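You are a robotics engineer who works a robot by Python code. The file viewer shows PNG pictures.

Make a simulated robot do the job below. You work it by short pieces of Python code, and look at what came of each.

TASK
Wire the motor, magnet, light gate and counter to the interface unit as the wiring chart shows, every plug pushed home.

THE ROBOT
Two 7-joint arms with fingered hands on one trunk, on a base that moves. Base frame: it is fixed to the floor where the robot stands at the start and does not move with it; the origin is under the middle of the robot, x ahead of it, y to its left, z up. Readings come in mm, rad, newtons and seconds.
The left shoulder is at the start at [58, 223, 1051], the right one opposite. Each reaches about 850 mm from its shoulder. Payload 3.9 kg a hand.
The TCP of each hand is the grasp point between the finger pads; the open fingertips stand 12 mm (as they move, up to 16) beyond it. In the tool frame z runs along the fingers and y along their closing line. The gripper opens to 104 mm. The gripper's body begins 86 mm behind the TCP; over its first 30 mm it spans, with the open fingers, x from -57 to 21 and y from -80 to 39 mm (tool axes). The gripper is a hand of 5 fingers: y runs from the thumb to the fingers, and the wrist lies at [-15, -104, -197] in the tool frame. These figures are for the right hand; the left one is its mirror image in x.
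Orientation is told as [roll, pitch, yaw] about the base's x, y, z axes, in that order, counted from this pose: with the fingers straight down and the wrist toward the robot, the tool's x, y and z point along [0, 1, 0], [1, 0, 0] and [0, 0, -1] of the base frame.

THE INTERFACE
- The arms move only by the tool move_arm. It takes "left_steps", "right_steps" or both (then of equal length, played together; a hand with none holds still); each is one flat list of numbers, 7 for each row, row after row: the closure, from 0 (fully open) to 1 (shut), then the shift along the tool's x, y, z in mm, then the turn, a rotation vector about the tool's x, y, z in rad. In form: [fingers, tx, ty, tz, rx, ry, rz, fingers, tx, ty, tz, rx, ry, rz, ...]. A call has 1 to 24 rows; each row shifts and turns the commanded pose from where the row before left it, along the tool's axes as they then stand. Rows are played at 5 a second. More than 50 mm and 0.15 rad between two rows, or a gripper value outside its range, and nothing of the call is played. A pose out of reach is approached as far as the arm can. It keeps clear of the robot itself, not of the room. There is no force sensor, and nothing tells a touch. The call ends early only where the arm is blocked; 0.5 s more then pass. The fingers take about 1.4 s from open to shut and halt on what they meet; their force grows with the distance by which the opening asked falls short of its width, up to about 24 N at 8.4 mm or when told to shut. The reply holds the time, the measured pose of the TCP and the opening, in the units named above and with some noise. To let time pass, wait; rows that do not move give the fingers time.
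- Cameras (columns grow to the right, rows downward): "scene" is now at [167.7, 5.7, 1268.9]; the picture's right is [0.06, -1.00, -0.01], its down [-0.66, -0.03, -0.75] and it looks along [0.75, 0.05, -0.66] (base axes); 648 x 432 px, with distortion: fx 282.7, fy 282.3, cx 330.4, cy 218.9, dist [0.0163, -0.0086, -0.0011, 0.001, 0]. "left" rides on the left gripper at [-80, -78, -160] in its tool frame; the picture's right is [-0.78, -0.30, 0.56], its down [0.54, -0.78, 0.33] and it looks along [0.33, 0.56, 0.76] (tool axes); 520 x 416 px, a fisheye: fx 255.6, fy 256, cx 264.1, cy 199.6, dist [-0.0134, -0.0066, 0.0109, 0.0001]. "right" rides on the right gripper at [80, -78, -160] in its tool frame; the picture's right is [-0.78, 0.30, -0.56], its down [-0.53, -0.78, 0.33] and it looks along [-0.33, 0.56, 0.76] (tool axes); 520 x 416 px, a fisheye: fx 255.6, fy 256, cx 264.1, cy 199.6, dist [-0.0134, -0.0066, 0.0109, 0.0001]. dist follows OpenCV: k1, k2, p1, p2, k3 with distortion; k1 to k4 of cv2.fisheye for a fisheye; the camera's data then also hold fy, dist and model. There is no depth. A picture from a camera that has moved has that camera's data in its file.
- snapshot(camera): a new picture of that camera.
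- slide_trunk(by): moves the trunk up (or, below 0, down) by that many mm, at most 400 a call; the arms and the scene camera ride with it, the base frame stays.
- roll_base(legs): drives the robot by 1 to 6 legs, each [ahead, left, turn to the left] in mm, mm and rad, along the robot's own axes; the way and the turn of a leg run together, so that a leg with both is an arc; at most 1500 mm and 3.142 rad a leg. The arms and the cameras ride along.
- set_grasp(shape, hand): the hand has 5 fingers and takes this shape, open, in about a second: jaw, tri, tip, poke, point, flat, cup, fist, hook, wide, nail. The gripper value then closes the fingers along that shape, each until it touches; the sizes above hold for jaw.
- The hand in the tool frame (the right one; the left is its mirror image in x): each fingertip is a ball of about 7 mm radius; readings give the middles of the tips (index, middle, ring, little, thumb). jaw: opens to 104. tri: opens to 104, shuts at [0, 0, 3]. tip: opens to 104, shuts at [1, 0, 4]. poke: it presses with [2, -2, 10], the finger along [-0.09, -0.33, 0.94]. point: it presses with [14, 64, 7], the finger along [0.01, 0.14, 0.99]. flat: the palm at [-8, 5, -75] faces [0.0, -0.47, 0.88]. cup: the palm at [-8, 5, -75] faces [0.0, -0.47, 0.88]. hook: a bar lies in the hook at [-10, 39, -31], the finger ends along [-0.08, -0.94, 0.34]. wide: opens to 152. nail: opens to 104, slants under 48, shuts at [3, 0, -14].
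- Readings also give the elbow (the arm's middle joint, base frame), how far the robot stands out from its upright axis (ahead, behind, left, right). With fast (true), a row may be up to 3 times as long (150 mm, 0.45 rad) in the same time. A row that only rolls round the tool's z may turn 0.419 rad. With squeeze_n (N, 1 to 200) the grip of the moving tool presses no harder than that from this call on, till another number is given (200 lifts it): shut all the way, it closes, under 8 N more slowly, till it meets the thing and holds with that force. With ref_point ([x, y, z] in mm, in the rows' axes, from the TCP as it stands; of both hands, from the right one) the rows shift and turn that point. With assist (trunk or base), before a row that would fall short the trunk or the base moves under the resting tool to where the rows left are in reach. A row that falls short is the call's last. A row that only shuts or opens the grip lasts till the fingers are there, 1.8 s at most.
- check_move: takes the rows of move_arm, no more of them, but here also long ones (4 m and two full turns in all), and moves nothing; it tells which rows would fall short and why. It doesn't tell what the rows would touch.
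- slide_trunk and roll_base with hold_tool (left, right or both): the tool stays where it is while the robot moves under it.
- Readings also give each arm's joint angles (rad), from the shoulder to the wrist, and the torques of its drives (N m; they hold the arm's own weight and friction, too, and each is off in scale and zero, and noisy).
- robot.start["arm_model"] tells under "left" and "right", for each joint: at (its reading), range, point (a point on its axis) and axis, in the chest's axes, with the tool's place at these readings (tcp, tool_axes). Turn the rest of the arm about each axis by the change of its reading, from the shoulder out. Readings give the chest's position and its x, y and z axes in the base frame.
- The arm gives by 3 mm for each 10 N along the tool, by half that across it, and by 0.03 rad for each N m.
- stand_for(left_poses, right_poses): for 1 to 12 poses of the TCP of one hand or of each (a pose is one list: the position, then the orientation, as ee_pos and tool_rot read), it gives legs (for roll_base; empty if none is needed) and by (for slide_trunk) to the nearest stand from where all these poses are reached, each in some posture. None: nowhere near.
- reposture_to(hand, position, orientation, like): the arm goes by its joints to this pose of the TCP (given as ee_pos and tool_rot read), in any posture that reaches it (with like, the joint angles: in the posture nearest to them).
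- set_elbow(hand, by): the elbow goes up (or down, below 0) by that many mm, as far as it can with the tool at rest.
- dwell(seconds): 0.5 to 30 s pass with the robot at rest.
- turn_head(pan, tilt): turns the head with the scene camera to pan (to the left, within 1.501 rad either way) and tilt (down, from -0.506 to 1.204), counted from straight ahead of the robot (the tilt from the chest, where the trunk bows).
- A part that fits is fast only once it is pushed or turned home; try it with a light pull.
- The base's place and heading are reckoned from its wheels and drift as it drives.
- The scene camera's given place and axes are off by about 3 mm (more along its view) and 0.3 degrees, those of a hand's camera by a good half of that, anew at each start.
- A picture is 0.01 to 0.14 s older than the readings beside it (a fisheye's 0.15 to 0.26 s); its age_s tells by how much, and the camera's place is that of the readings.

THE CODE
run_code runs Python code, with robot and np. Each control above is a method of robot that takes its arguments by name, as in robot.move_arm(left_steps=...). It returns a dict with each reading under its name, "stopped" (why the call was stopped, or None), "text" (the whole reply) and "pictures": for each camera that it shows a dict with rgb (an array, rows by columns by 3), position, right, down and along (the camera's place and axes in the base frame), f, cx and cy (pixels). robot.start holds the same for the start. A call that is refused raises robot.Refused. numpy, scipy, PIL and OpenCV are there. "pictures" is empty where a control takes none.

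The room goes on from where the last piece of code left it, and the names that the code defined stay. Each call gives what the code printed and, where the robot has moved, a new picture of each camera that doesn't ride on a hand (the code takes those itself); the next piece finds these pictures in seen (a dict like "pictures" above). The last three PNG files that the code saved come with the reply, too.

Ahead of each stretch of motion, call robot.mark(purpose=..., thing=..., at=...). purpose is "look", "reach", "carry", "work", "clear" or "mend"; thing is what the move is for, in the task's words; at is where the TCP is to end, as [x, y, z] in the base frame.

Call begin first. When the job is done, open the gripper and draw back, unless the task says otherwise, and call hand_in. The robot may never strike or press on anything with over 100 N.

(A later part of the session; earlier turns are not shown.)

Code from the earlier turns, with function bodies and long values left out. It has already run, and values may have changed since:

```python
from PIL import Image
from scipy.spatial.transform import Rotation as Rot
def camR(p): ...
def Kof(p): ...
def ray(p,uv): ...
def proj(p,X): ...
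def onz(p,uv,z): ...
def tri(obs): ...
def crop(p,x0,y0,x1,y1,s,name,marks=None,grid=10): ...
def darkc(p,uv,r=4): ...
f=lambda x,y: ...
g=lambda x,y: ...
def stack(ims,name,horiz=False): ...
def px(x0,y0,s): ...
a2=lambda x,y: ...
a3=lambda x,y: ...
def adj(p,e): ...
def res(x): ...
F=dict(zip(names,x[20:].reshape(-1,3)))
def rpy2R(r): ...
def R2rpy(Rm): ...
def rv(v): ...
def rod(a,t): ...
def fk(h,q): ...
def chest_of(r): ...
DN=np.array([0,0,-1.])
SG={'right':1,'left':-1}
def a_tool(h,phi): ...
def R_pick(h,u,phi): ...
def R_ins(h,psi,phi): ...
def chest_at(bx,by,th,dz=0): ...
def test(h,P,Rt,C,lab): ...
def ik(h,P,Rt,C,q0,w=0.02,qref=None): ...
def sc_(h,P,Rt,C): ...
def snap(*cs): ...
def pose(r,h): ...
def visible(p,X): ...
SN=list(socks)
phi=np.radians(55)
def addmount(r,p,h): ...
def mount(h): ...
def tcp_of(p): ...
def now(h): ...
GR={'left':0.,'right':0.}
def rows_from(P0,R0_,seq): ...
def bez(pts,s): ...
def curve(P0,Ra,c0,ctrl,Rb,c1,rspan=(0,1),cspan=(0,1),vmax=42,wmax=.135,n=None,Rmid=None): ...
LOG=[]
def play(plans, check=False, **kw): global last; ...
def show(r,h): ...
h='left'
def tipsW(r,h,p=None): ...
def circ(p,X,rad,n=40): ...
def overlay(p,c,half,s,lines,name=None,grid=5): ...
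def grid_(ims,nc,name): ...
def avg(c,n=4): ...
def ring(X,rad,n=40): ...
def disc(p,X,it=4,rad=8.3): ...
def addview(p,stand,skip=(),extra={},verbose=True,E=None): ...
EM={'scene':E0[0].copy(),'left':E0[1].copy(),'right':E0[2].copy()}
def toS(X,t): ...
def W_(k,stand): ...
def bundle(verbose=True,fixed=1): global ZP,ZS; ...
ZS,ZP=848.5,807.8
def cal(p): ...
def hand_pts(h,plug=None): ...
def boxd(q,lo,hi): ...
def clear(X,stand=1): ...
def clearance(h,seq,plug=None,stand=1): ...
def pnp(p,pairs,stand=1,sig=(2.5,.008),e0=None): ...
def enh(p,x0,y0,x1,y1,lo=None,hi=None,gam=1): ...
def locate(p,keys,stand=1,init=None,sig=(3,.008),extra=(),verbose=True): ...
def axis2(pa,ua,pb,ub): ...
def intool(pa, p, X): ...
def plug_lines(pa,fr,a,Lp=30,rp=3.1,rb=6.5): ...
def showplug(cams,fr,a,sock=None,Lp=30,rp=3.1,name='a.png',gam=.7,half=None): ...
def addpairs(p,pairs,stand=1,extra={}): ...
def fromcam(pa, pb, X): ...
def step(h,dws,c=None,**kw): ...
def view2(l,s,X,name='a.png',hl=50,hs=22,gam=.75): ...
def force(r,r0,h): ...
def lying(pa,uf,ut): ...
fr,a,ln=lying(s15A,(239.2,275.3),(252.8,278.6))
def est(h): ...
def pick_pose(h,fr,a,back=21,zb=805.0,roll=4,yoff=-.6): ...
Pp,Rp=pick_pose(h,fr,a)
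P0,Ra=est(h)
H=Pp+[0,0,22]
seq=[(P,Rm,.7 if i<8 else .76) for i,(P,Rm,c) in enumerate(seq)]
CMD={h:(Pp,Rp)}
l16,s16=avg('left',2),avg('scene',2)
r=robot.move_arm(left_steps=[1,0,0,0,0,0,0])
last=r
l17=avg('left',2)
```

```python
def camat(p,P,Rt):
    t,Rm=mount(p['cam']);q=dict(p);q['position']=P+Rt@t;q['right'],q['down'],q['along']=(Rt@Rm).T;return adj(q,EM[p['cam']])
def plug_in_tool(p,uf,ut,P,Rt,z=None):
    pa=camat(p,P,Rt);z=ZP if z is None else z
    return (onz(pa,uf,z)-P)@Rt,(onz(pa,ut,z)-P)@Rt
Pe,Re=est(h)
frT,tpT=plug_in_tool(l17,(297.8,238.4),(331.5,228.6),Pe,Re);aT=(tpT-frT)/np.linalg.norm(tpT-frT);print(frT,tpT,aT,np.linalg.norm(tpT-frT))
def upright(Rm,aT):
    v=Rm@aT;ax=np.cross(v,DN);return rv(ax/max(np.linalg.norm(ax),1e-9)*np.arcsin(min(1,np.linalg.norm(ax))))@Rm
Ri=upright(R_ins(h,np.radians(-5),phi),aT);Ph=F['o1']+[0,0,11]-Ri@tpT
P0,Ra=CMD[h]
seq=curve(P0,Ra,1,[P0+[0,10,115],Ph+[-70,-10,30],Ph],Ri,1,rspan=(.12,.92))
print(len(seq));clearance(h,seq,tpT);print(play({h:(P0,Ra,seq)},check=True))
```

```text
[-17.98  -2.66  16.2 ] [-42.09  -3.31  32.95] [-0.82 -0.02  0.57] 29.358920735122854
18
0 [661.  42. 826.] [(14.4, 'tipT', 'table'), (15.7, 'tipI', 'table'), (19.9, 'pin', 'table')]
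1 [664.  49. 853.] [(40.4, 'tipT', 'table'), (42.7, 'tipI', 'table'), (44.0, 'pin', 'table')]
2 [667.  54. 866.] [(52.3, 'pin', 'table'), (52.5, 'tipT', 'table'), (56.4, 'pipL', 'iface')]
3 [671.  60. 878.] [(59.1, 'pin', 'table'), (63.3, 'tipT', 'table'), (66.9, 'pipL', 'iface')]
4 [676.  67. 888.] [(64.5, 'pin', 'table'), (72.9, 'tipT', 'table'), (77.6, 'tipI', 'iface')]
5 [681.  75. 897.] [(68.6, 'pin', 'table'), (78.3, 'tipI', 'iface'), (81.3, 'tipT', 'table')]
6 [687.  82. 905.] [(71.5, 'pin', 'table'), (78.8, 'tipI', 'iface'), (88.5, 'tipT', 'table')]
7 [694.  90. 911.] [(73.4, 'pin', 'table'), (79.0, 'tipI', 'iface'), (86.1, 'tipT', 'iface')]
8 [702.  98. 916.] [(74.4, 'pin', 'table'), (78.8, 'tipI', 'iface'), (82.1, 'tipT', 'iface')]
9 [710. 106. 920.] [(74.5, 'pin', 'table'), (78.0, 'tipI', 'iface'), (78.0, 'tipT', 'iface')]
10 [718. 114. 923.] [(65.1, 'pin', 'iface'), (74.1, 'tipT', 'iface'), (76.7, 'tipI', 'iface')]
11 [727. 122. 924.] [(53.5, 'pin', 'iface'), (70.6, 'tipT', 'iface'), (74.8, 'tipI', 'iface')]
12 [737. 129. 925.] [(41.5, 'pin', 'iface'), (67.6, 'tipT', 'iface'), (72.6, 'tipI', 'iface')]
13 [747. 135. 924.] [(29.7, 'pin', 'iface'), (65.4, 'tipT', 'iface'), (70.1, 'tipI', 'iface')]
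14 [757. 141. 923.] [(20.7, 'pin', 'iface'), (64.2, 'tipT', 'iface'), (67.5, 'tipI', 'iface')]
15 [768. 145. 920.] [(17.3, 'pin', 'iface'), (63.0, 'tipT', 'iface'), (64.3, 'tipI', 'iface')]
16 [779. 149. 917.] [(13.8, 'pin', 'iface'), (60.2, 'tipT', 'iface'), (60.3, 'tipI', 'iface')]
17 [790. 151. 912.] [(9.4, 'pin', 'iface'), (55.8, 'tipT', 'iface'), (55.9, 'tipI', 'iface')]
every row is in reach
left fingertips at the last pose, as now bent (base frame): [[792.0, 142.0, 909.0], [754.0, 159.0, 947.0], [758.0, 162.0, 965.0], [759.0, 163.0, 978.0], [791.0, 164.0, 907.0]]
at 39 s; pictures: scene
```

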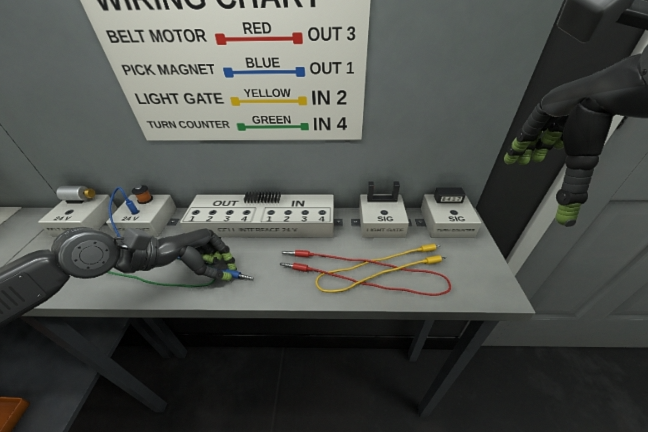

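```python
robot.mark(purpose="carry",thing="blue plug to OUT 1",at=(Ph-[0,0,41]).round().tolist())
r=play({h:(P0,Ra,seq)});show(r,h);CMD[h]=(Ph,Ri);r_free=r
lh,sh=avg('left',3),avg('scene',4);addmount(r,lh,h)
lA,prl=locate(lh,['motor','o1','o2','o3','o4','i1']);sA,prs=locate(sh,SN[2:],sig=(1.5,.003))
def tool2w(pa,p,XT):
    t,Rm=mount(p['cam']);q=dict(p);q['position']=t;q['right'],q['down'],q['along']=Rm.T;q=adj(q,EM[p['cam']]);return fromcam(q,pa,XT)
def w2tool(pa,p,X):
    t,Rm=mount(p['cam']);q=dict(p);q['position']=t;q['right'],q['down'],q['along']=Rm.T;q=adj(q,EM[p['cam']]);return fromcam(pa,q,X)
fr,tp=tool2w(lA,lh,frT),tool2w(lA,lh,tpT);print(tp-F['o1'],fr-F['o1'])
Image.fromarray(lh['rgb']).resize((1040,832),Image.BICUBIC).save('b.png')
showplug([lA,sA],fr,tp-fr,F['o1']) if False else showplug([lA,sA],fr,(tp-fr)/np.linalg.norm(tp-fr),F['o1'])
```

```text
t 44.2 left pos [788.8, 150.9, 911.7] rot [0.964, -0.016, -1.663] w 6.3 tips [-0.9, 9.3, 3.5] [-2.7, -12.6, 2.6] 
 q [1.103, 1.051, -0.656, 1.417, 1.939, -0.984, -1.963] tau [11.44, 7.96, 4.37, 1.54, 0.75, 0.99, -0.18] el [354.0, 299.3, 964.0] chest [169.9, -199.8, 1056.2]
left d [-0.29 -0.19  1.38  3.03 -1.14  0.78] {'o1': [-0.1, -0.1], 'o2': [0.1, 0.2], 'o3': [-0.0, -0.1], 'o4': [0.0, 0.0], 'i1': [-0.0, 0.0]}
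scene d [-0.52  0.03  0.29 -0.11  0.79 -0.25] {'o1': [0.1, 0.1], 'o2': [0.0, -0.1], 'o3': [-0.0, -0.0], 'o4': [-0.0, -0.0], 'i1': [-0.0, 0.0], 'i2': [-0.0, 0.0], 'i3': [-0.0, -0.0], 'i4': [-0.0, -0.0], 'gate': [0.0, 0.0], 'counter': [0.0, 0.0]}
[ 0.83 -2.2  10.5 ] [ 0.8  -2.38 39.86]
at 44 s; pictures: scene, b.png, a.png
```

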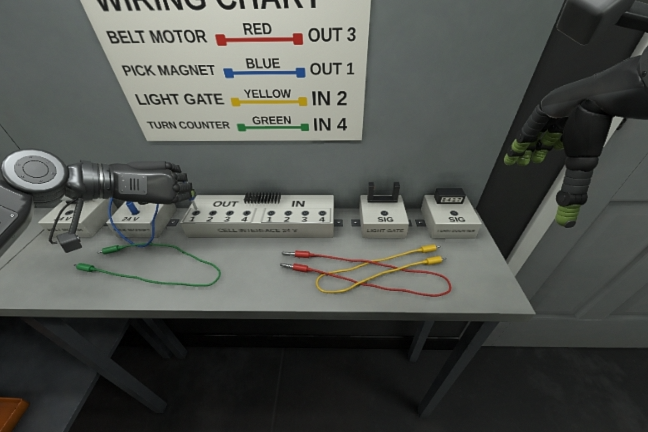

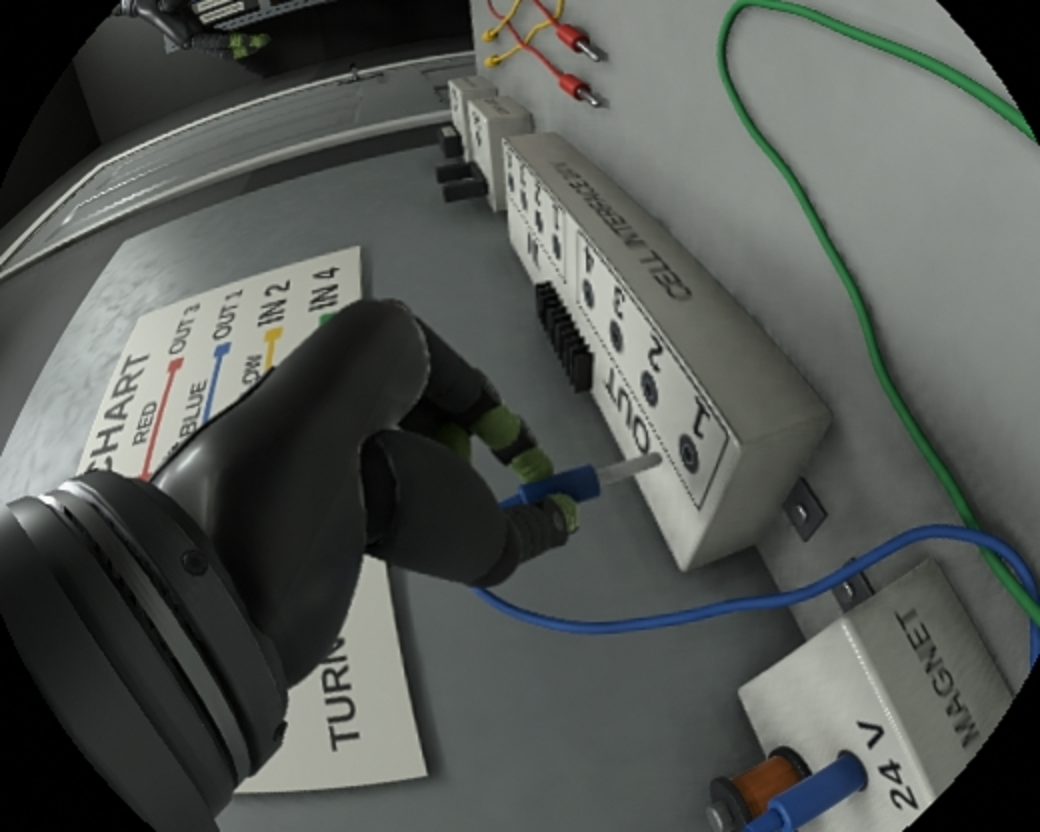

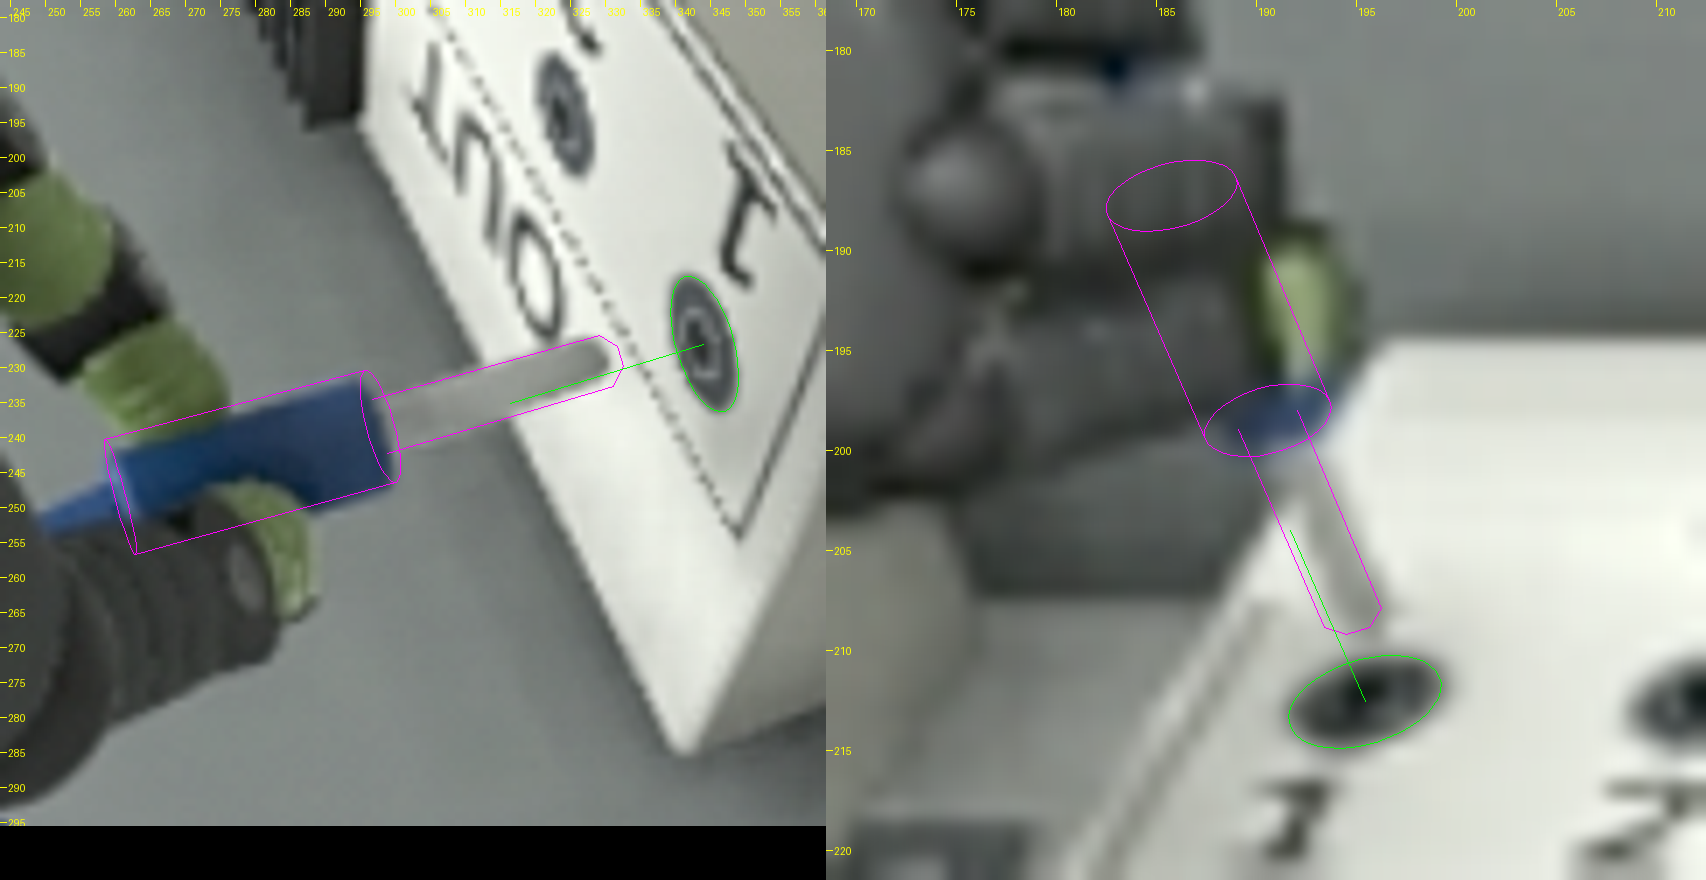

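```python
from scipy.ndimage import map_coordinates
def band(p,ua,ub,hw,n=6,mode='dark'):
    # centre of a band along the image line ua->ub; returns the centres
    ua,ub=np.array(ua,float),np.array(ub,float);t=(ub-ua)/np.linalg.norm(ub-ua);nn=np.array([-t[1],t[0]]);G=p['rgb'].astype(float).mean(2);out=[]
    s=np.linspace(-hw,hw,41)
    for k in np.linspace(0,1,n):
        c=ua+k*(ub-ua)
        for it in range(3):
            pts=c+np.outer(s,nn);v=map_coordinates(G,[pts[:,1],pts[:,0]],order=1)
            bg=np.interp(s,[-hw,hw],[v[:3].mean(),v[-3:].mean()]);w=np.clip(bg-v,0,None);w=np.clip(w/(.7*w.max()+1e-6),0,1)
            c=c+nn*(w@s)/w.sum()
        out.append(c)
    return np.array(out)
cs=band(sh,(193.6,203.5),(195.1,207.3),2.8,5);print(cs)
cl=band(lh,(318,232.6),(327,229.7),5.5,5);print(cl)
tp,fr=axis2(lA,[(330.7,228.6),(297.2,239.0)],sA,[cs[-1],cs[0]]);a=(tp-fr)/np.linalg.norm(tp-fr)
print(tp-F['o1'],fr-F['o1'],a,np.linalg.norm(tp-fr),w2tool(lA,lh,tp),w2tool(lA,lh,fr))
print('balls',tool2w(lA,lh,np.array(last['left_fingertips'])[[0,4]].mean(0))-F['o1'])
showplug([lA,sA],fr,a,F['o1'])
```

```text
[[193.59 203.5 ]
 [193.87 204.49]
 [194.2  205.46]
 [194.68 206.37]
 [195.06 207.32]]
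[[317.9  232.3 ]
 [320.12 231.48]
 [322.61 231.5 ]
 [324.88 230.84]
 [326.87 229.29]]
[ 1.81 -2.99 10.66] [ 3.01 -3.26 39.86] [-0.04  0.01 -1.  ] 29.2208925930143 [-41.36  -2.62  33.74] [-16.69  -2.    18.09]
balls [-0.83 -2.9  60.67]
at 44 s; pictures: a.png
```

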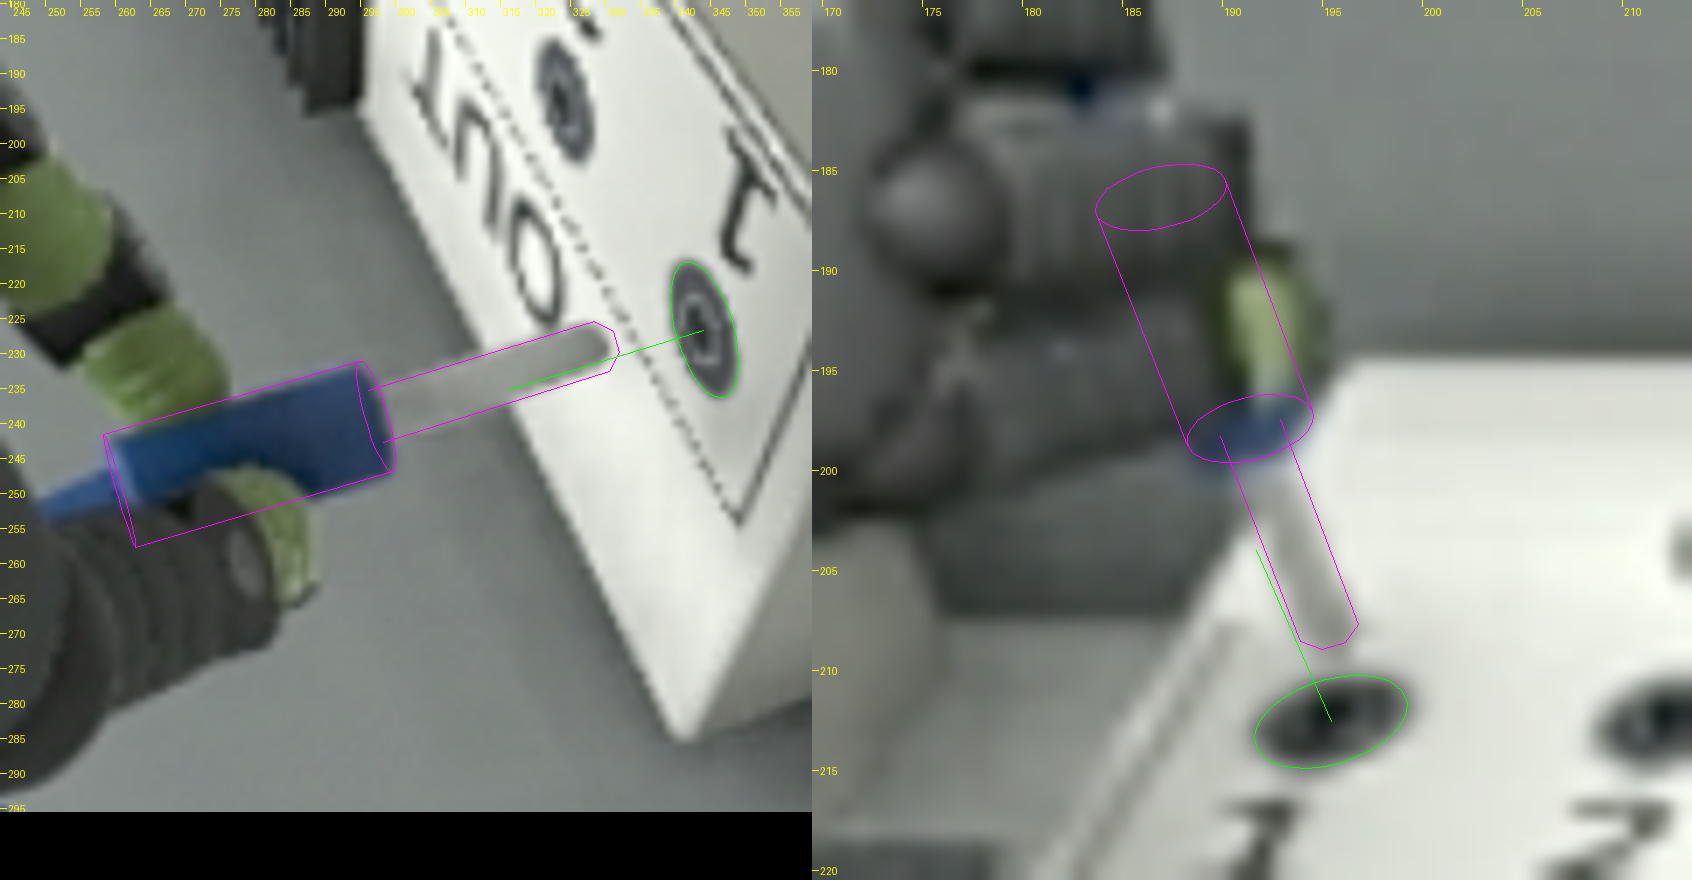

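```python
def step(h,dws,c=None,drot=None,**kw):
    P0,Ra=CMD[h];seq=[];P=P0;Pm,_=pose(last,h)
    for i,d in enumerate(dws):
        P=P+np.array(d,float);Rn=Ra if drot is None else rv(np.array(drot)*min(1,(i+1)/2))@Ra
        seq.append((P,Rn,GR[h] if c is None else (c[i] if hasattr(c,'__len__') else c)))
    r=play({h:(P0,Ra,seq)},**kw);CMD[h]=(P,Rn);P1,R1=pose(r,h)
    print('moved',P1-Pm,'asked',P-P0,'lag',P1-P,'F',force(r,r_free,h)[0]);show(r,h);return r
robot.mark(purpose="work",thing="push the blue plug into OUT 1",at=(Ph+[-1.8,3,-41]).round().tolist())
r=step(h,[[-1.5,2.5,-3],[-.3,.5,-3.5],[0,0,-3.2],[0,0,-3],[0,0,-3]])
lq,sq=avg('left',2),avg('scene',2)
view2(lq,sq,F['o1']+[0,0,22])
```

```text
moved [ -2.2   2.8 -16.2] asked [ -1.8   3.  -15.7] lag [-1.86 -0.49 -1.15] F [ 0.65 -0.08 -0.27]
t 45.6 left pos [786.6, 153.7, 895.5] rot [0.962, -0.015, -1.663] w 6.0 tips [-2.2, 3.5, 2.4] [-3.3, -6.9, 0.4] 
 q [1.075, 1.065, -0.677, 1.414, 1.972, -0.955, -2.005] tau [11.83, 7.53, 4.38, 1.57, 0.66, 1.04, -0.18] el [352.2, 301.8, 957.1] chest [168.2, -200.7, 1056.2]
at 46 s; pictures: scene, a.png
```

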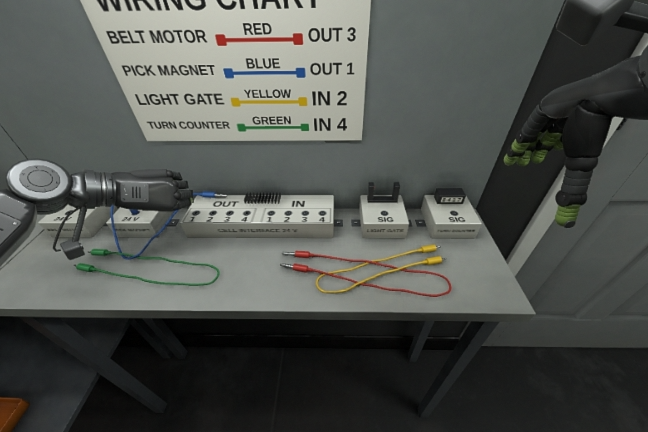

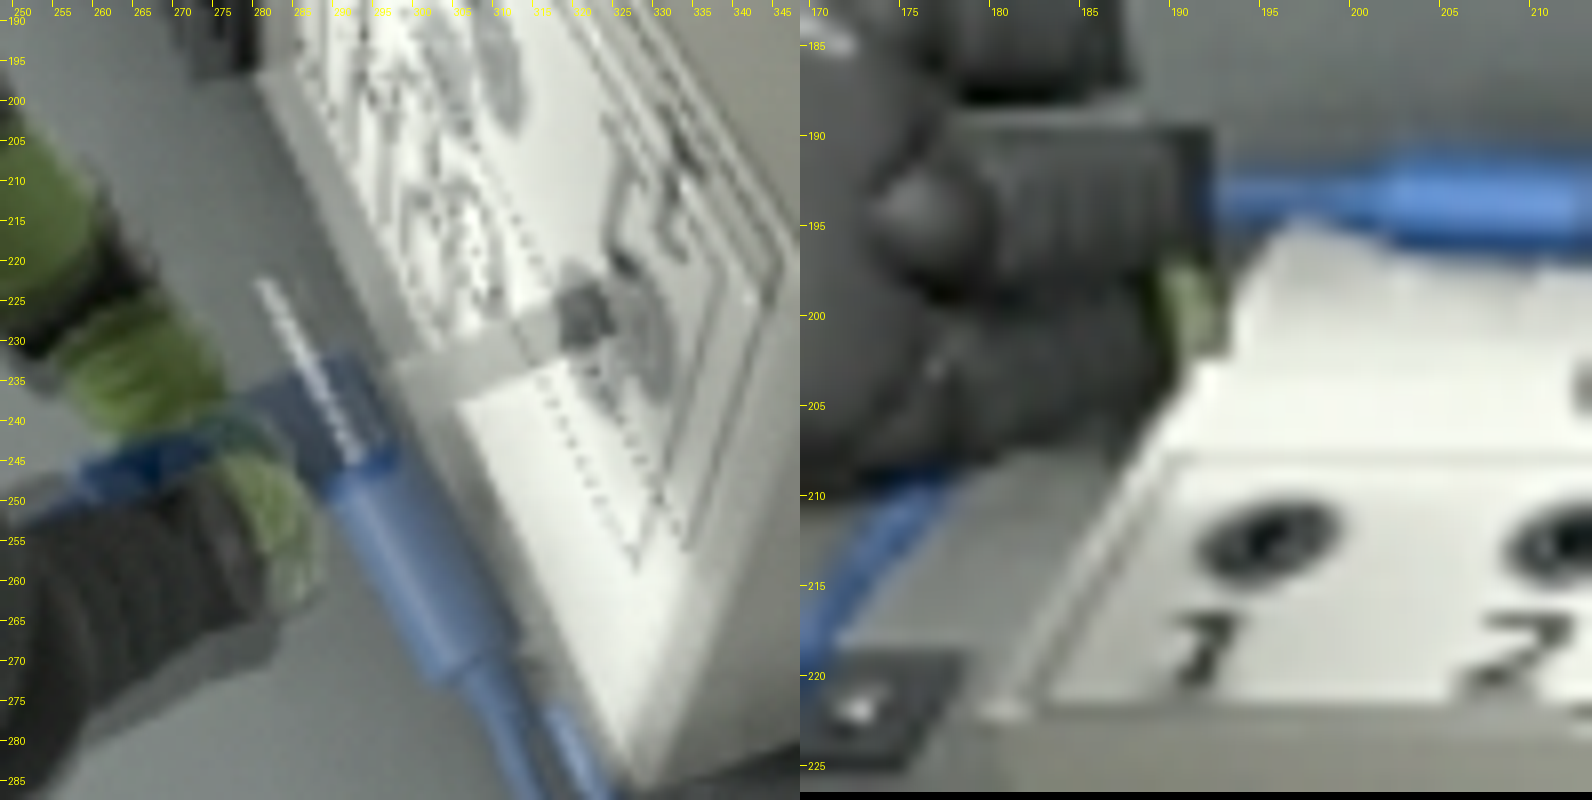

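```python
l18,s18,r18=avg('left',2),avg('scene',3),avg('right',2)
Image.fromarray(l18['rgb']).resize((1040,832),Image.BICUBIC).save('a.png')
crop(s18,60,150,290,300,6,'b.png')
old=dict(lq);old['rgb']=np.clip(2*lq['rgb'].astype(float)-l18['rgb'],0,255).astype(np.uint8)
crop(old,250,185,360,275,11,'c.png',grid=5)
```

```text
at 46 s; pictures: a.png, b.png, c.png
```

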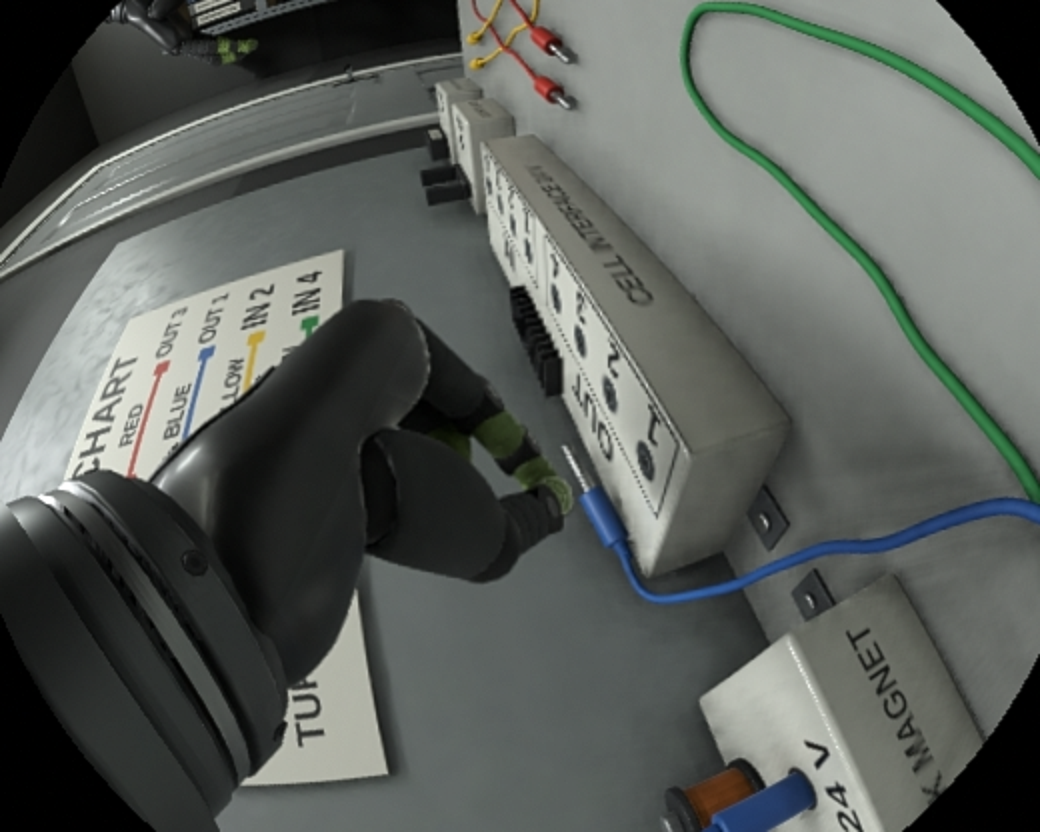

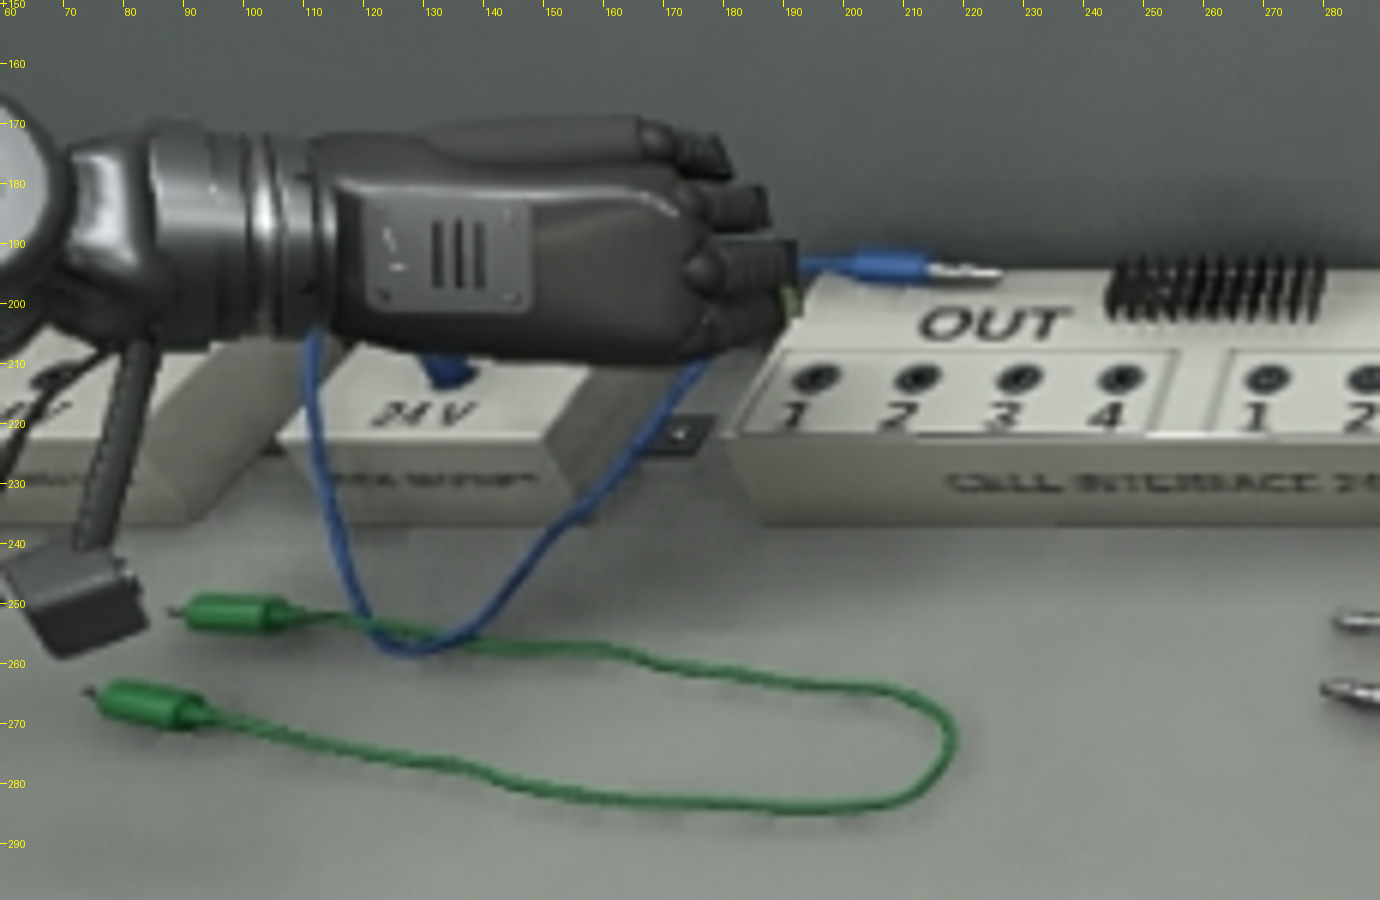

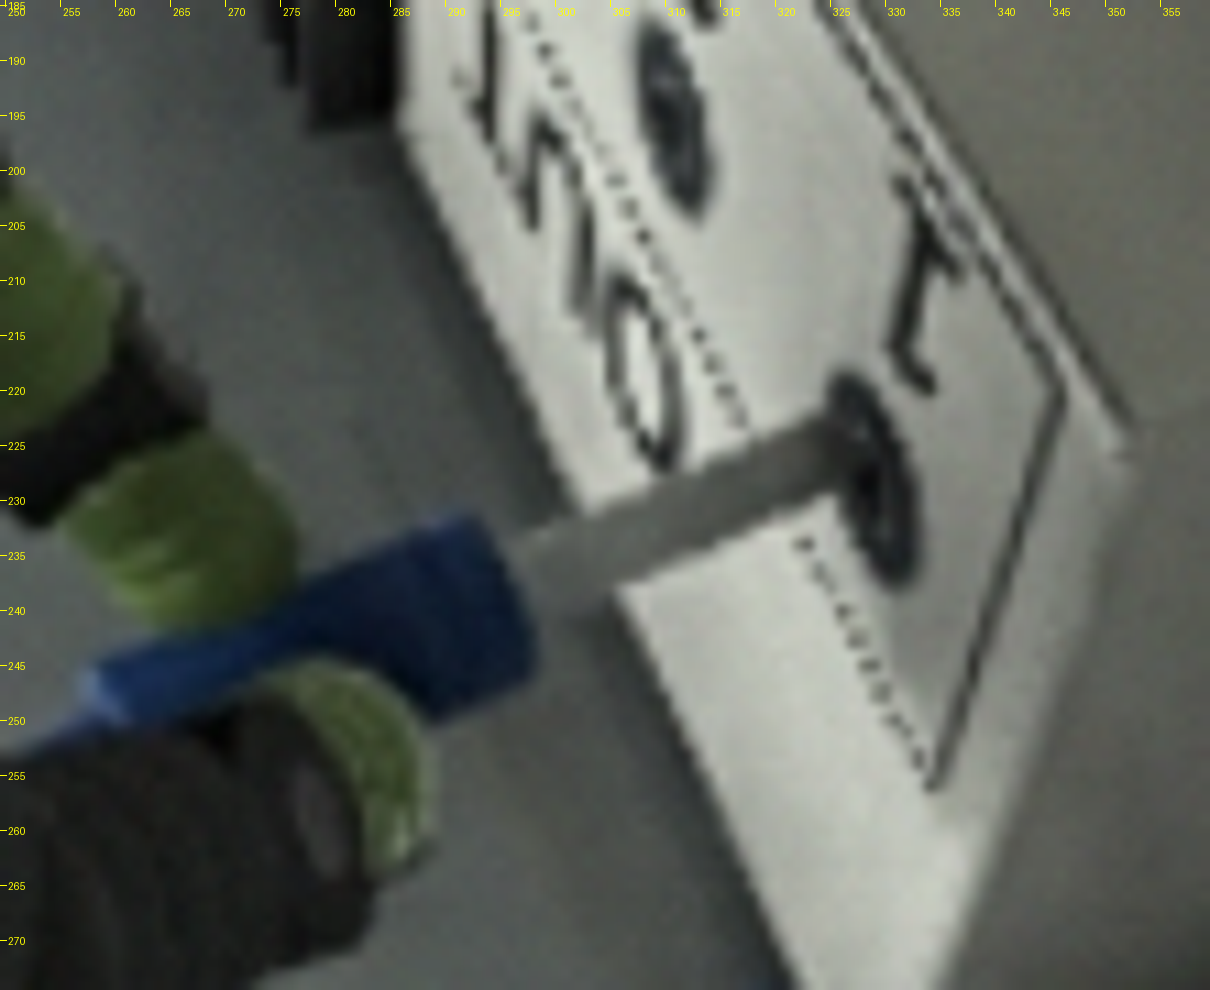

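```python
s18A,_=locate(s18,SN[2:],sig=(1.5,.003));l18A,_=locate(l18,['o1','o2','o3','o4'])
for n,a_,b_ in [('rear',(202.2,193.8),(306.5,270.5)),('front',(214.0,194.2),(295,246)),('tip',(226.2,195.2),(281.3,222.3))]:
    print(n,tri([(s18A,a_),(l18A,b_)]),onz(s18A,a_,ZS+6.3))
print('box back',onz(s18A,(235,194.3),ZS),onz(s18A,(320,194.3),ZS),'wall foot',onz(s18A,(178,207.6),800.9),onz(s18A,(347,207.8),800.9), onz(l18A,g(765,640),800.9))
print('cord',[tri([(s18A,a_),(l18A,b_)]) for a_,b_ in [((155,235),g(850,546))]])
fr=onz(s18A,(214.0,194.2),ZS+6.3);tp=onz(s18A,(226.2,195.2),ZS+6.3)
showplug([l18A,s18A],fr,(tp-fr)/np.linalg.norm(tp-fr),gam=1)
crop(s18,150,170,370,240,8,'b.png')
```

```text
scene d [-0.63  0.06  0.45 -0.18  0.89  0.06] {'o1': [0.3, -0.2], 'o2': [-0.0, -0.0], 'o3': [-0.1, 0.0], 'o4': [-0.0, 0.0], 'i1': [-0.0, 0.0], 'i2': [-0.0, 0.0], 'i3': [-0.0, 0.0], 'i4': [-0.0, 0.0], 'gate': [0.0, -0.0], 'counter': [0.0, -0.0]}
left d [1.39 0.79 1.06 3.27 0.23 0.39] {'o1': [-0.1, -0.1], 'o2': [0.1, 0.2], 'o3': [0.0, -0.0], 'o4': [-0.1, -0.1]}
rear (array([852.43, 158.75, 857.68]), [array([-0., -0.]), array([ 0., -0.])]) [856.96 161.76 854.19]
front (array([851.48, 129.01, 858.77]), [array([-0.1, -0.2]), array([ 0.3, -0.3])]) [856.81 132.21 854.19]
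tip (array([847.63,  97.52, 861.96]), [array([-0.4, -0.9]), array([ 1.4, -1.6])]) [854.31 100.98 854.19]
box back [867.25  84.99 847.89] [ 877.43 -124.67  847.89] wall foot [864.56 246.99 800.9 ] [ 885.84 -191.66  800.9 ] [867.24 232.62 800.9 ]
cord [(array([739.79, 229.35, 825.59]), [array([-0. , -0.1]), array([ 0.2, -0.2])])]
at 46 s; pictures: a.png, b.png
```

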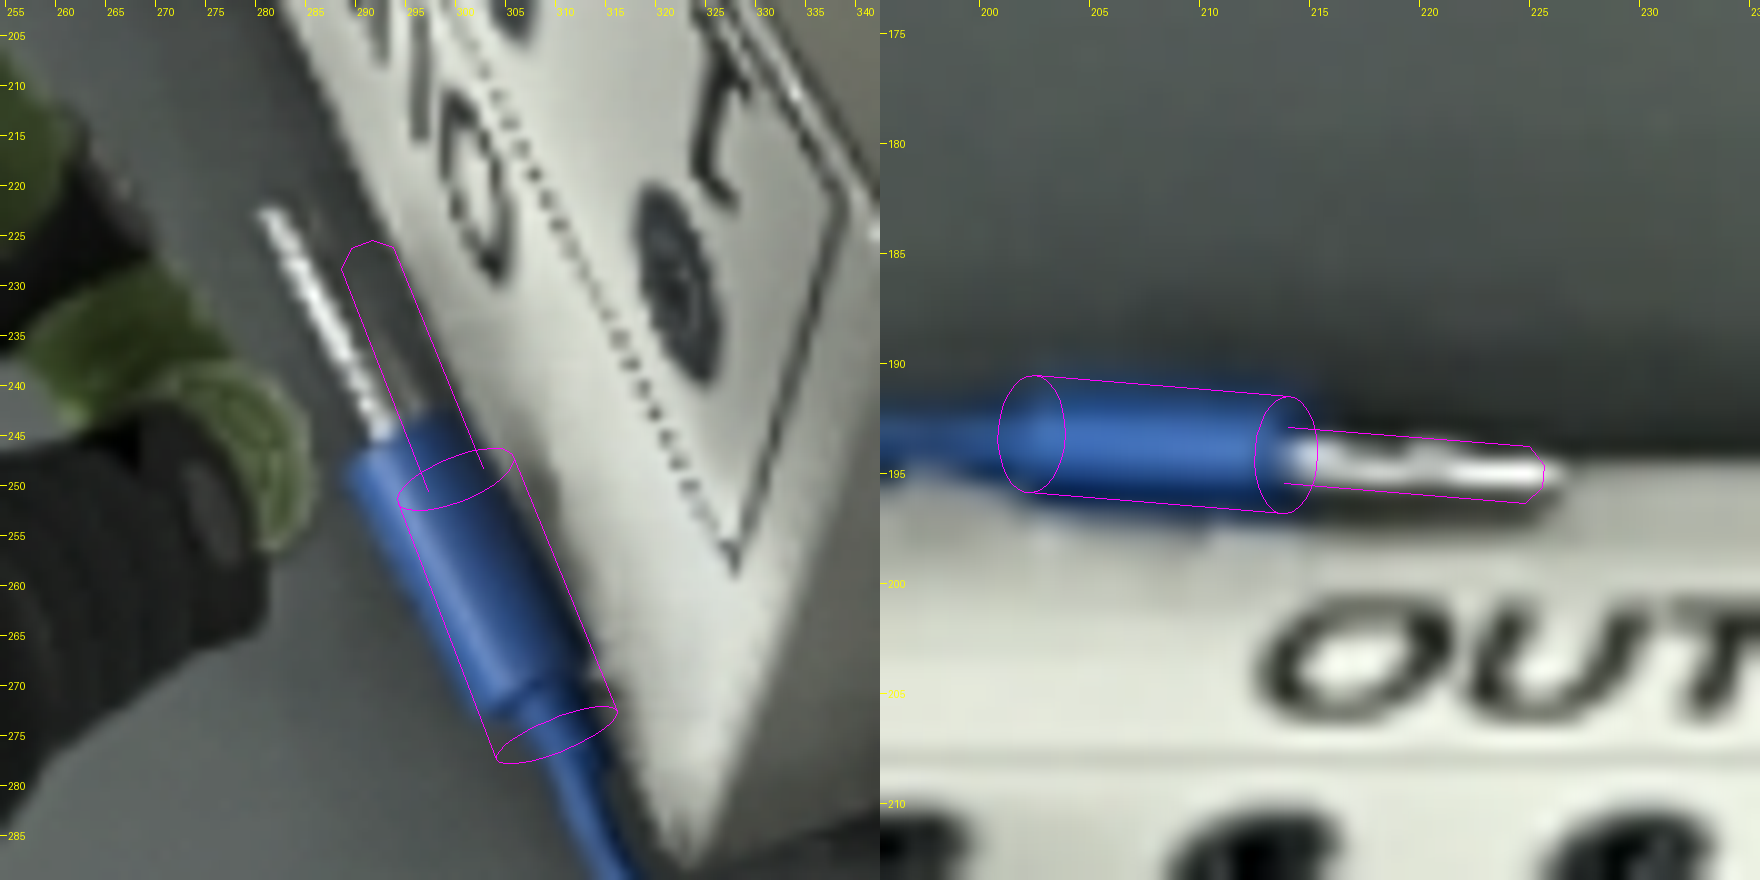

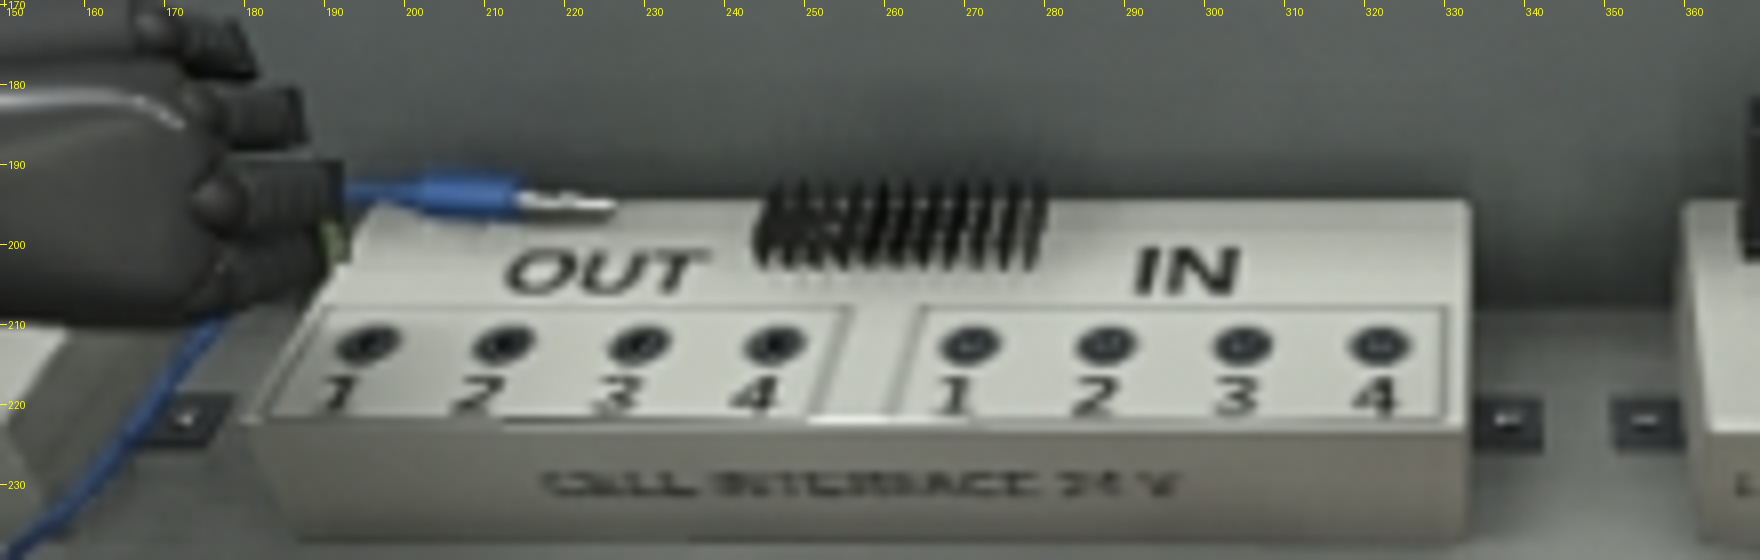

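```python
def hand_pts(h,plug=None,c=.8):
    s=SG[h];k=np.clip((1-c-.2)/.8,0,1)
    pts=[('cam',[80*s,-82,-172],36),('wrist',[-15*s,-104,-197],50),('palm',[-15*s,-45,-110],45),('mcpI',[8*s,25,-72],16),('mcpL',[-44*s,15,-80],15),('pipI',[3*s,40+11*k,-30-7*k],10),('dipI',[0,24+29*k,-13-3*k],8),('tipI',[0,16+42*k,3.5-k],7),('tipT',[0,-17-42*k,3-1.7*k],8.3),('ipT',[0,-32-20*k,-18-2*k],10),('mcpT',[0,-50,-50],15),('dipM',[-11*s,7,-31],9),('dipR',[-27*s,5,-37],9),('dipL',[-42*s,0,-45],9),('pipM',[-11*s,38,-30],9),('pipR',[-28*s,34,-36],9),('pipL',[-45*s,28,-45],9)]
    if plug is not None: pts.append(('pin',plug,2))
    return pts
def clearance(h,seq,plug=None,stand=1,every=1):
    for i,(P,Rt,c) in enumerate(seq):
        if i%every and i!=len(seq)-1: continue
        v=[]
        for n,x,rad in hand_pts(h,plug,c):
            d,k=clear(P+Rt@np.array(x,float),stand);v.append((round(float(d-rad),1),n,k))
        print(i,P.round(0),round(c,2),sorted(v)[:3])
ROW=F['motor']-F['counter'];ROW[2]=0;ROW/=np.linalg.norm(ROW);NRM=np.array([ROW[1],-ROW[0],0])
print('wall from o4',[(np.array(x)-F['o4'])@NRM for x in [[864.56,246.99,0],[885.84,-191.66,0],[867.24,232.62,0],F['chart1'],F['chart2'],[867.25,85,0]]],'plug',(np.array([852.5,158,0])-F['o4'])@NRM)
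def udir(deg): return np.array([np.sin(np.radians(deg)),-np.cos(np.radians(deg)),0])
tipO=np.array([.9,57.8,2.5])
Rr=R_pick(h,udir(12),phi);Rr=Rr@rv(np.radians(2)*a_tool(h,phi)*(1 if (Rr@rv(.03*a_tool(h,phi)))[2,1]<0 else -1))
B0=np.array([857.,167,884]);Pr=B0-Rr@tipO
P0,Ra=CMD[h]
seq=curve(P0,Ra,1,[P0+[-5,0,45],Pr+[-10,0,45],Pr],Rr,0,rspan=(0,.85),cspan=(.1,.7))
clearance(h,seq);print(play({h:(P0,Ra,seq)},check=True))
```

```text
wall from o4 [np.float64(75.65458883732936), np.float64(75.33526930674826), np.float64(77.62460411305499), np.float64(76.1760995424952), np.float64(69.50928480337099), np.float64(70.37438449201638)] plug 59.23250081456313
0 [788. 154. 899.] 1.0 [(40.9, 'tipT', 'iface'), (43.8, 'tipI', 'iface'), (51.6, 'ipT', 'iface')]
1 [788. 154. 905.] 1.0 [(45.2, 'tipT', 'iface'), (50.5, 'tipI', 'iface'), (55.8, 'ipT', 'iface')]
2 [787. 154. 910.] 0.97 [(49.0, 'tipT', 'iface'), (56.4, 'tipI', 'iface'), (59.4, 'ipT', 'iface')]
3 [787. 154. 914.] 0.89 [(52.2, 'tipT', 'iface'), (61.5, 'tipI', 'iface'), (62.6, 'ipT', 'iface')]
4 [787. 154. 918.] 0.82 [(54.9, 'tipT', 'iface'), (57.6, 'pipL', 'wall'), (62.8, 'pipR', 'wall')]
5 [787. 154. 921.] 0.74 [(52.6, 'pipL', 'wall'), (56.1, 'tipT', 'iface'), (57.7, 'pipR', 'wall')]
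6 [787. 155. 923.] 0.66 [(48.1, 'pipL', 'wall'), (52.9, 'pipR', 'wall'), (56.4, 'tipT', 'iface')]
7 [787. 155. 925.] 0.58 [(44.0, 'pipL', 'wall'), (48.4, 'pipR', 'wall'), (54.7, 'tipI', 'wall')]
8 [788. 155. 926.] 0.5 [(40.6, 'pipL', 'wall'), (44.2, 'pipR', 'wall'), (49.7, 'tipI', 'wall')]
9 [788. 155. 927.] 0.42 [(37.7, 'pipL', 'wall'), (40.6, 'pipR', 'wall'), (44.0, 'tipI', 'wall')]
10 [789. 155. 926.] 0.34 [(35.6, 'pipL', 'wall'), (37.4, 'pipR', 'wall'), (37.8, 'tipI', 'wall')]
11 [789. 155. 926.] 0.26 [(31.3, 'tipI', 'wall'), (34.1, 'pipL', 'wall'), (34.8, 'pipR', 'wall')]
12 [790. 155. 924.] 0.19 [(24.6, 'tipI', 'wall'), (29.4, 'dipI', 'wall'), (31.1, 'pipI', 'wall')]
13 [791. 155. 922.] 0.11 [(17.8, 'tipI', 'wall'), (23.2, 'dipI', 'wall'), (25.5, 'pipI', 'wall')]
14 [792. 155. 920.] 0.03 [(11.3, 'tipI', 'wall'), (17.4, 'dipI', 'wall'), (20.4, 'pipI', 'wall')]
15 [793. 155. 917.] 0.0 [(7.6, 'tipI', 'wall'), (13.7, 'dipI', 'wall'), (16.5, 'pipI', 'wall')]
16 [794. 156. 913.] 0.0 [(6.0, 'tipI', 'wall'), (11.7, 'dipI', 'wall'), (13.6, 'pipI', 'wall')]
17 [796. 156. 909.] 0.0 [(5.0, 'tipI', 'wall'), (10.3, 'dipI', 'wall'), (11.5, 'pipI', 'wall')]
18 [798. 156. 900.] 0.0 [(3.2, 'tipI', 'wall'), (8.3, 'dipI', 'wall'), (9.1, 'pipI', 'wall')]
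19 [800. 156. 889.] 0.0 [(0.5, 'tipI', 'wall'), (5.6, 'dipI', 'wall'), (6.5, 'pipI', 'wall')]
every row is in reach
left fingertips at the last pose, as now bent (base frame): [[804.0, 153.0, 887.0], [791.0, 194.0, 931.0], [785.0, 211.0, 927.0], [782.0, 223.0, 925.0], [795.0, 151.0, 889.0]]
at 46 s; pictures: scene
```

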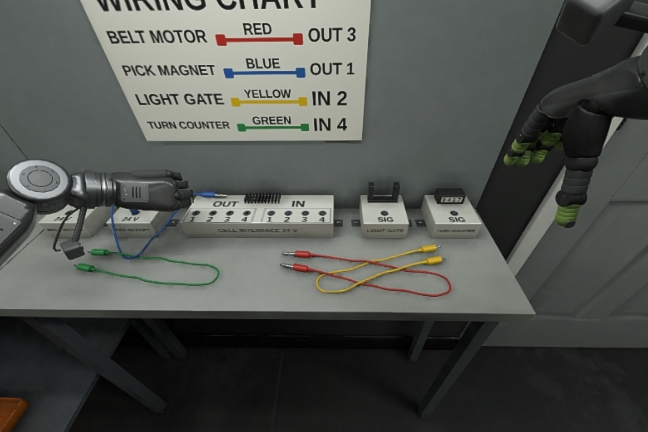

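```python
robot.mark(purpose="mend",thing="draw the dropped blue plug away from the wall",at=(Pr+[3,0,-27]).round().tolist())
r=play({h:(P0,Ra,seq)});show(r,h);CMD[h]=(Pr,Rr);r_free=r
l19,s19=avg('left',2),avg('scene',2);addmount(r,l19,h)
Image.fromarray(l19['rgb']).resize((1040,832),Image.BICUBIC).save('a.png')
stack([crop(l19,210,140,330,260,7,None),crop(s19,160,150,260,250,8,None)],'b.png',True)
```

```text
t 50.5 left pos [799.5, 155.6, 886.4] rot [-0.611, 0.034, 0.204] w 104.1 tips [-1.1, 57.9, 2.2] [0.3, -59.4, 1.5] 
 q [1.339, 1.021, -0.948, 1.304, 1.541, -0.977, 0.559] tau [12.43, 5.55, 4.19, 1.49, 0.12, 1.16, -0.16] el [380.9, 292.8, 990.8] chest [168.8, -200.7, 1055.3]
at 50 s; pictures: scene, a.png, b.png
```

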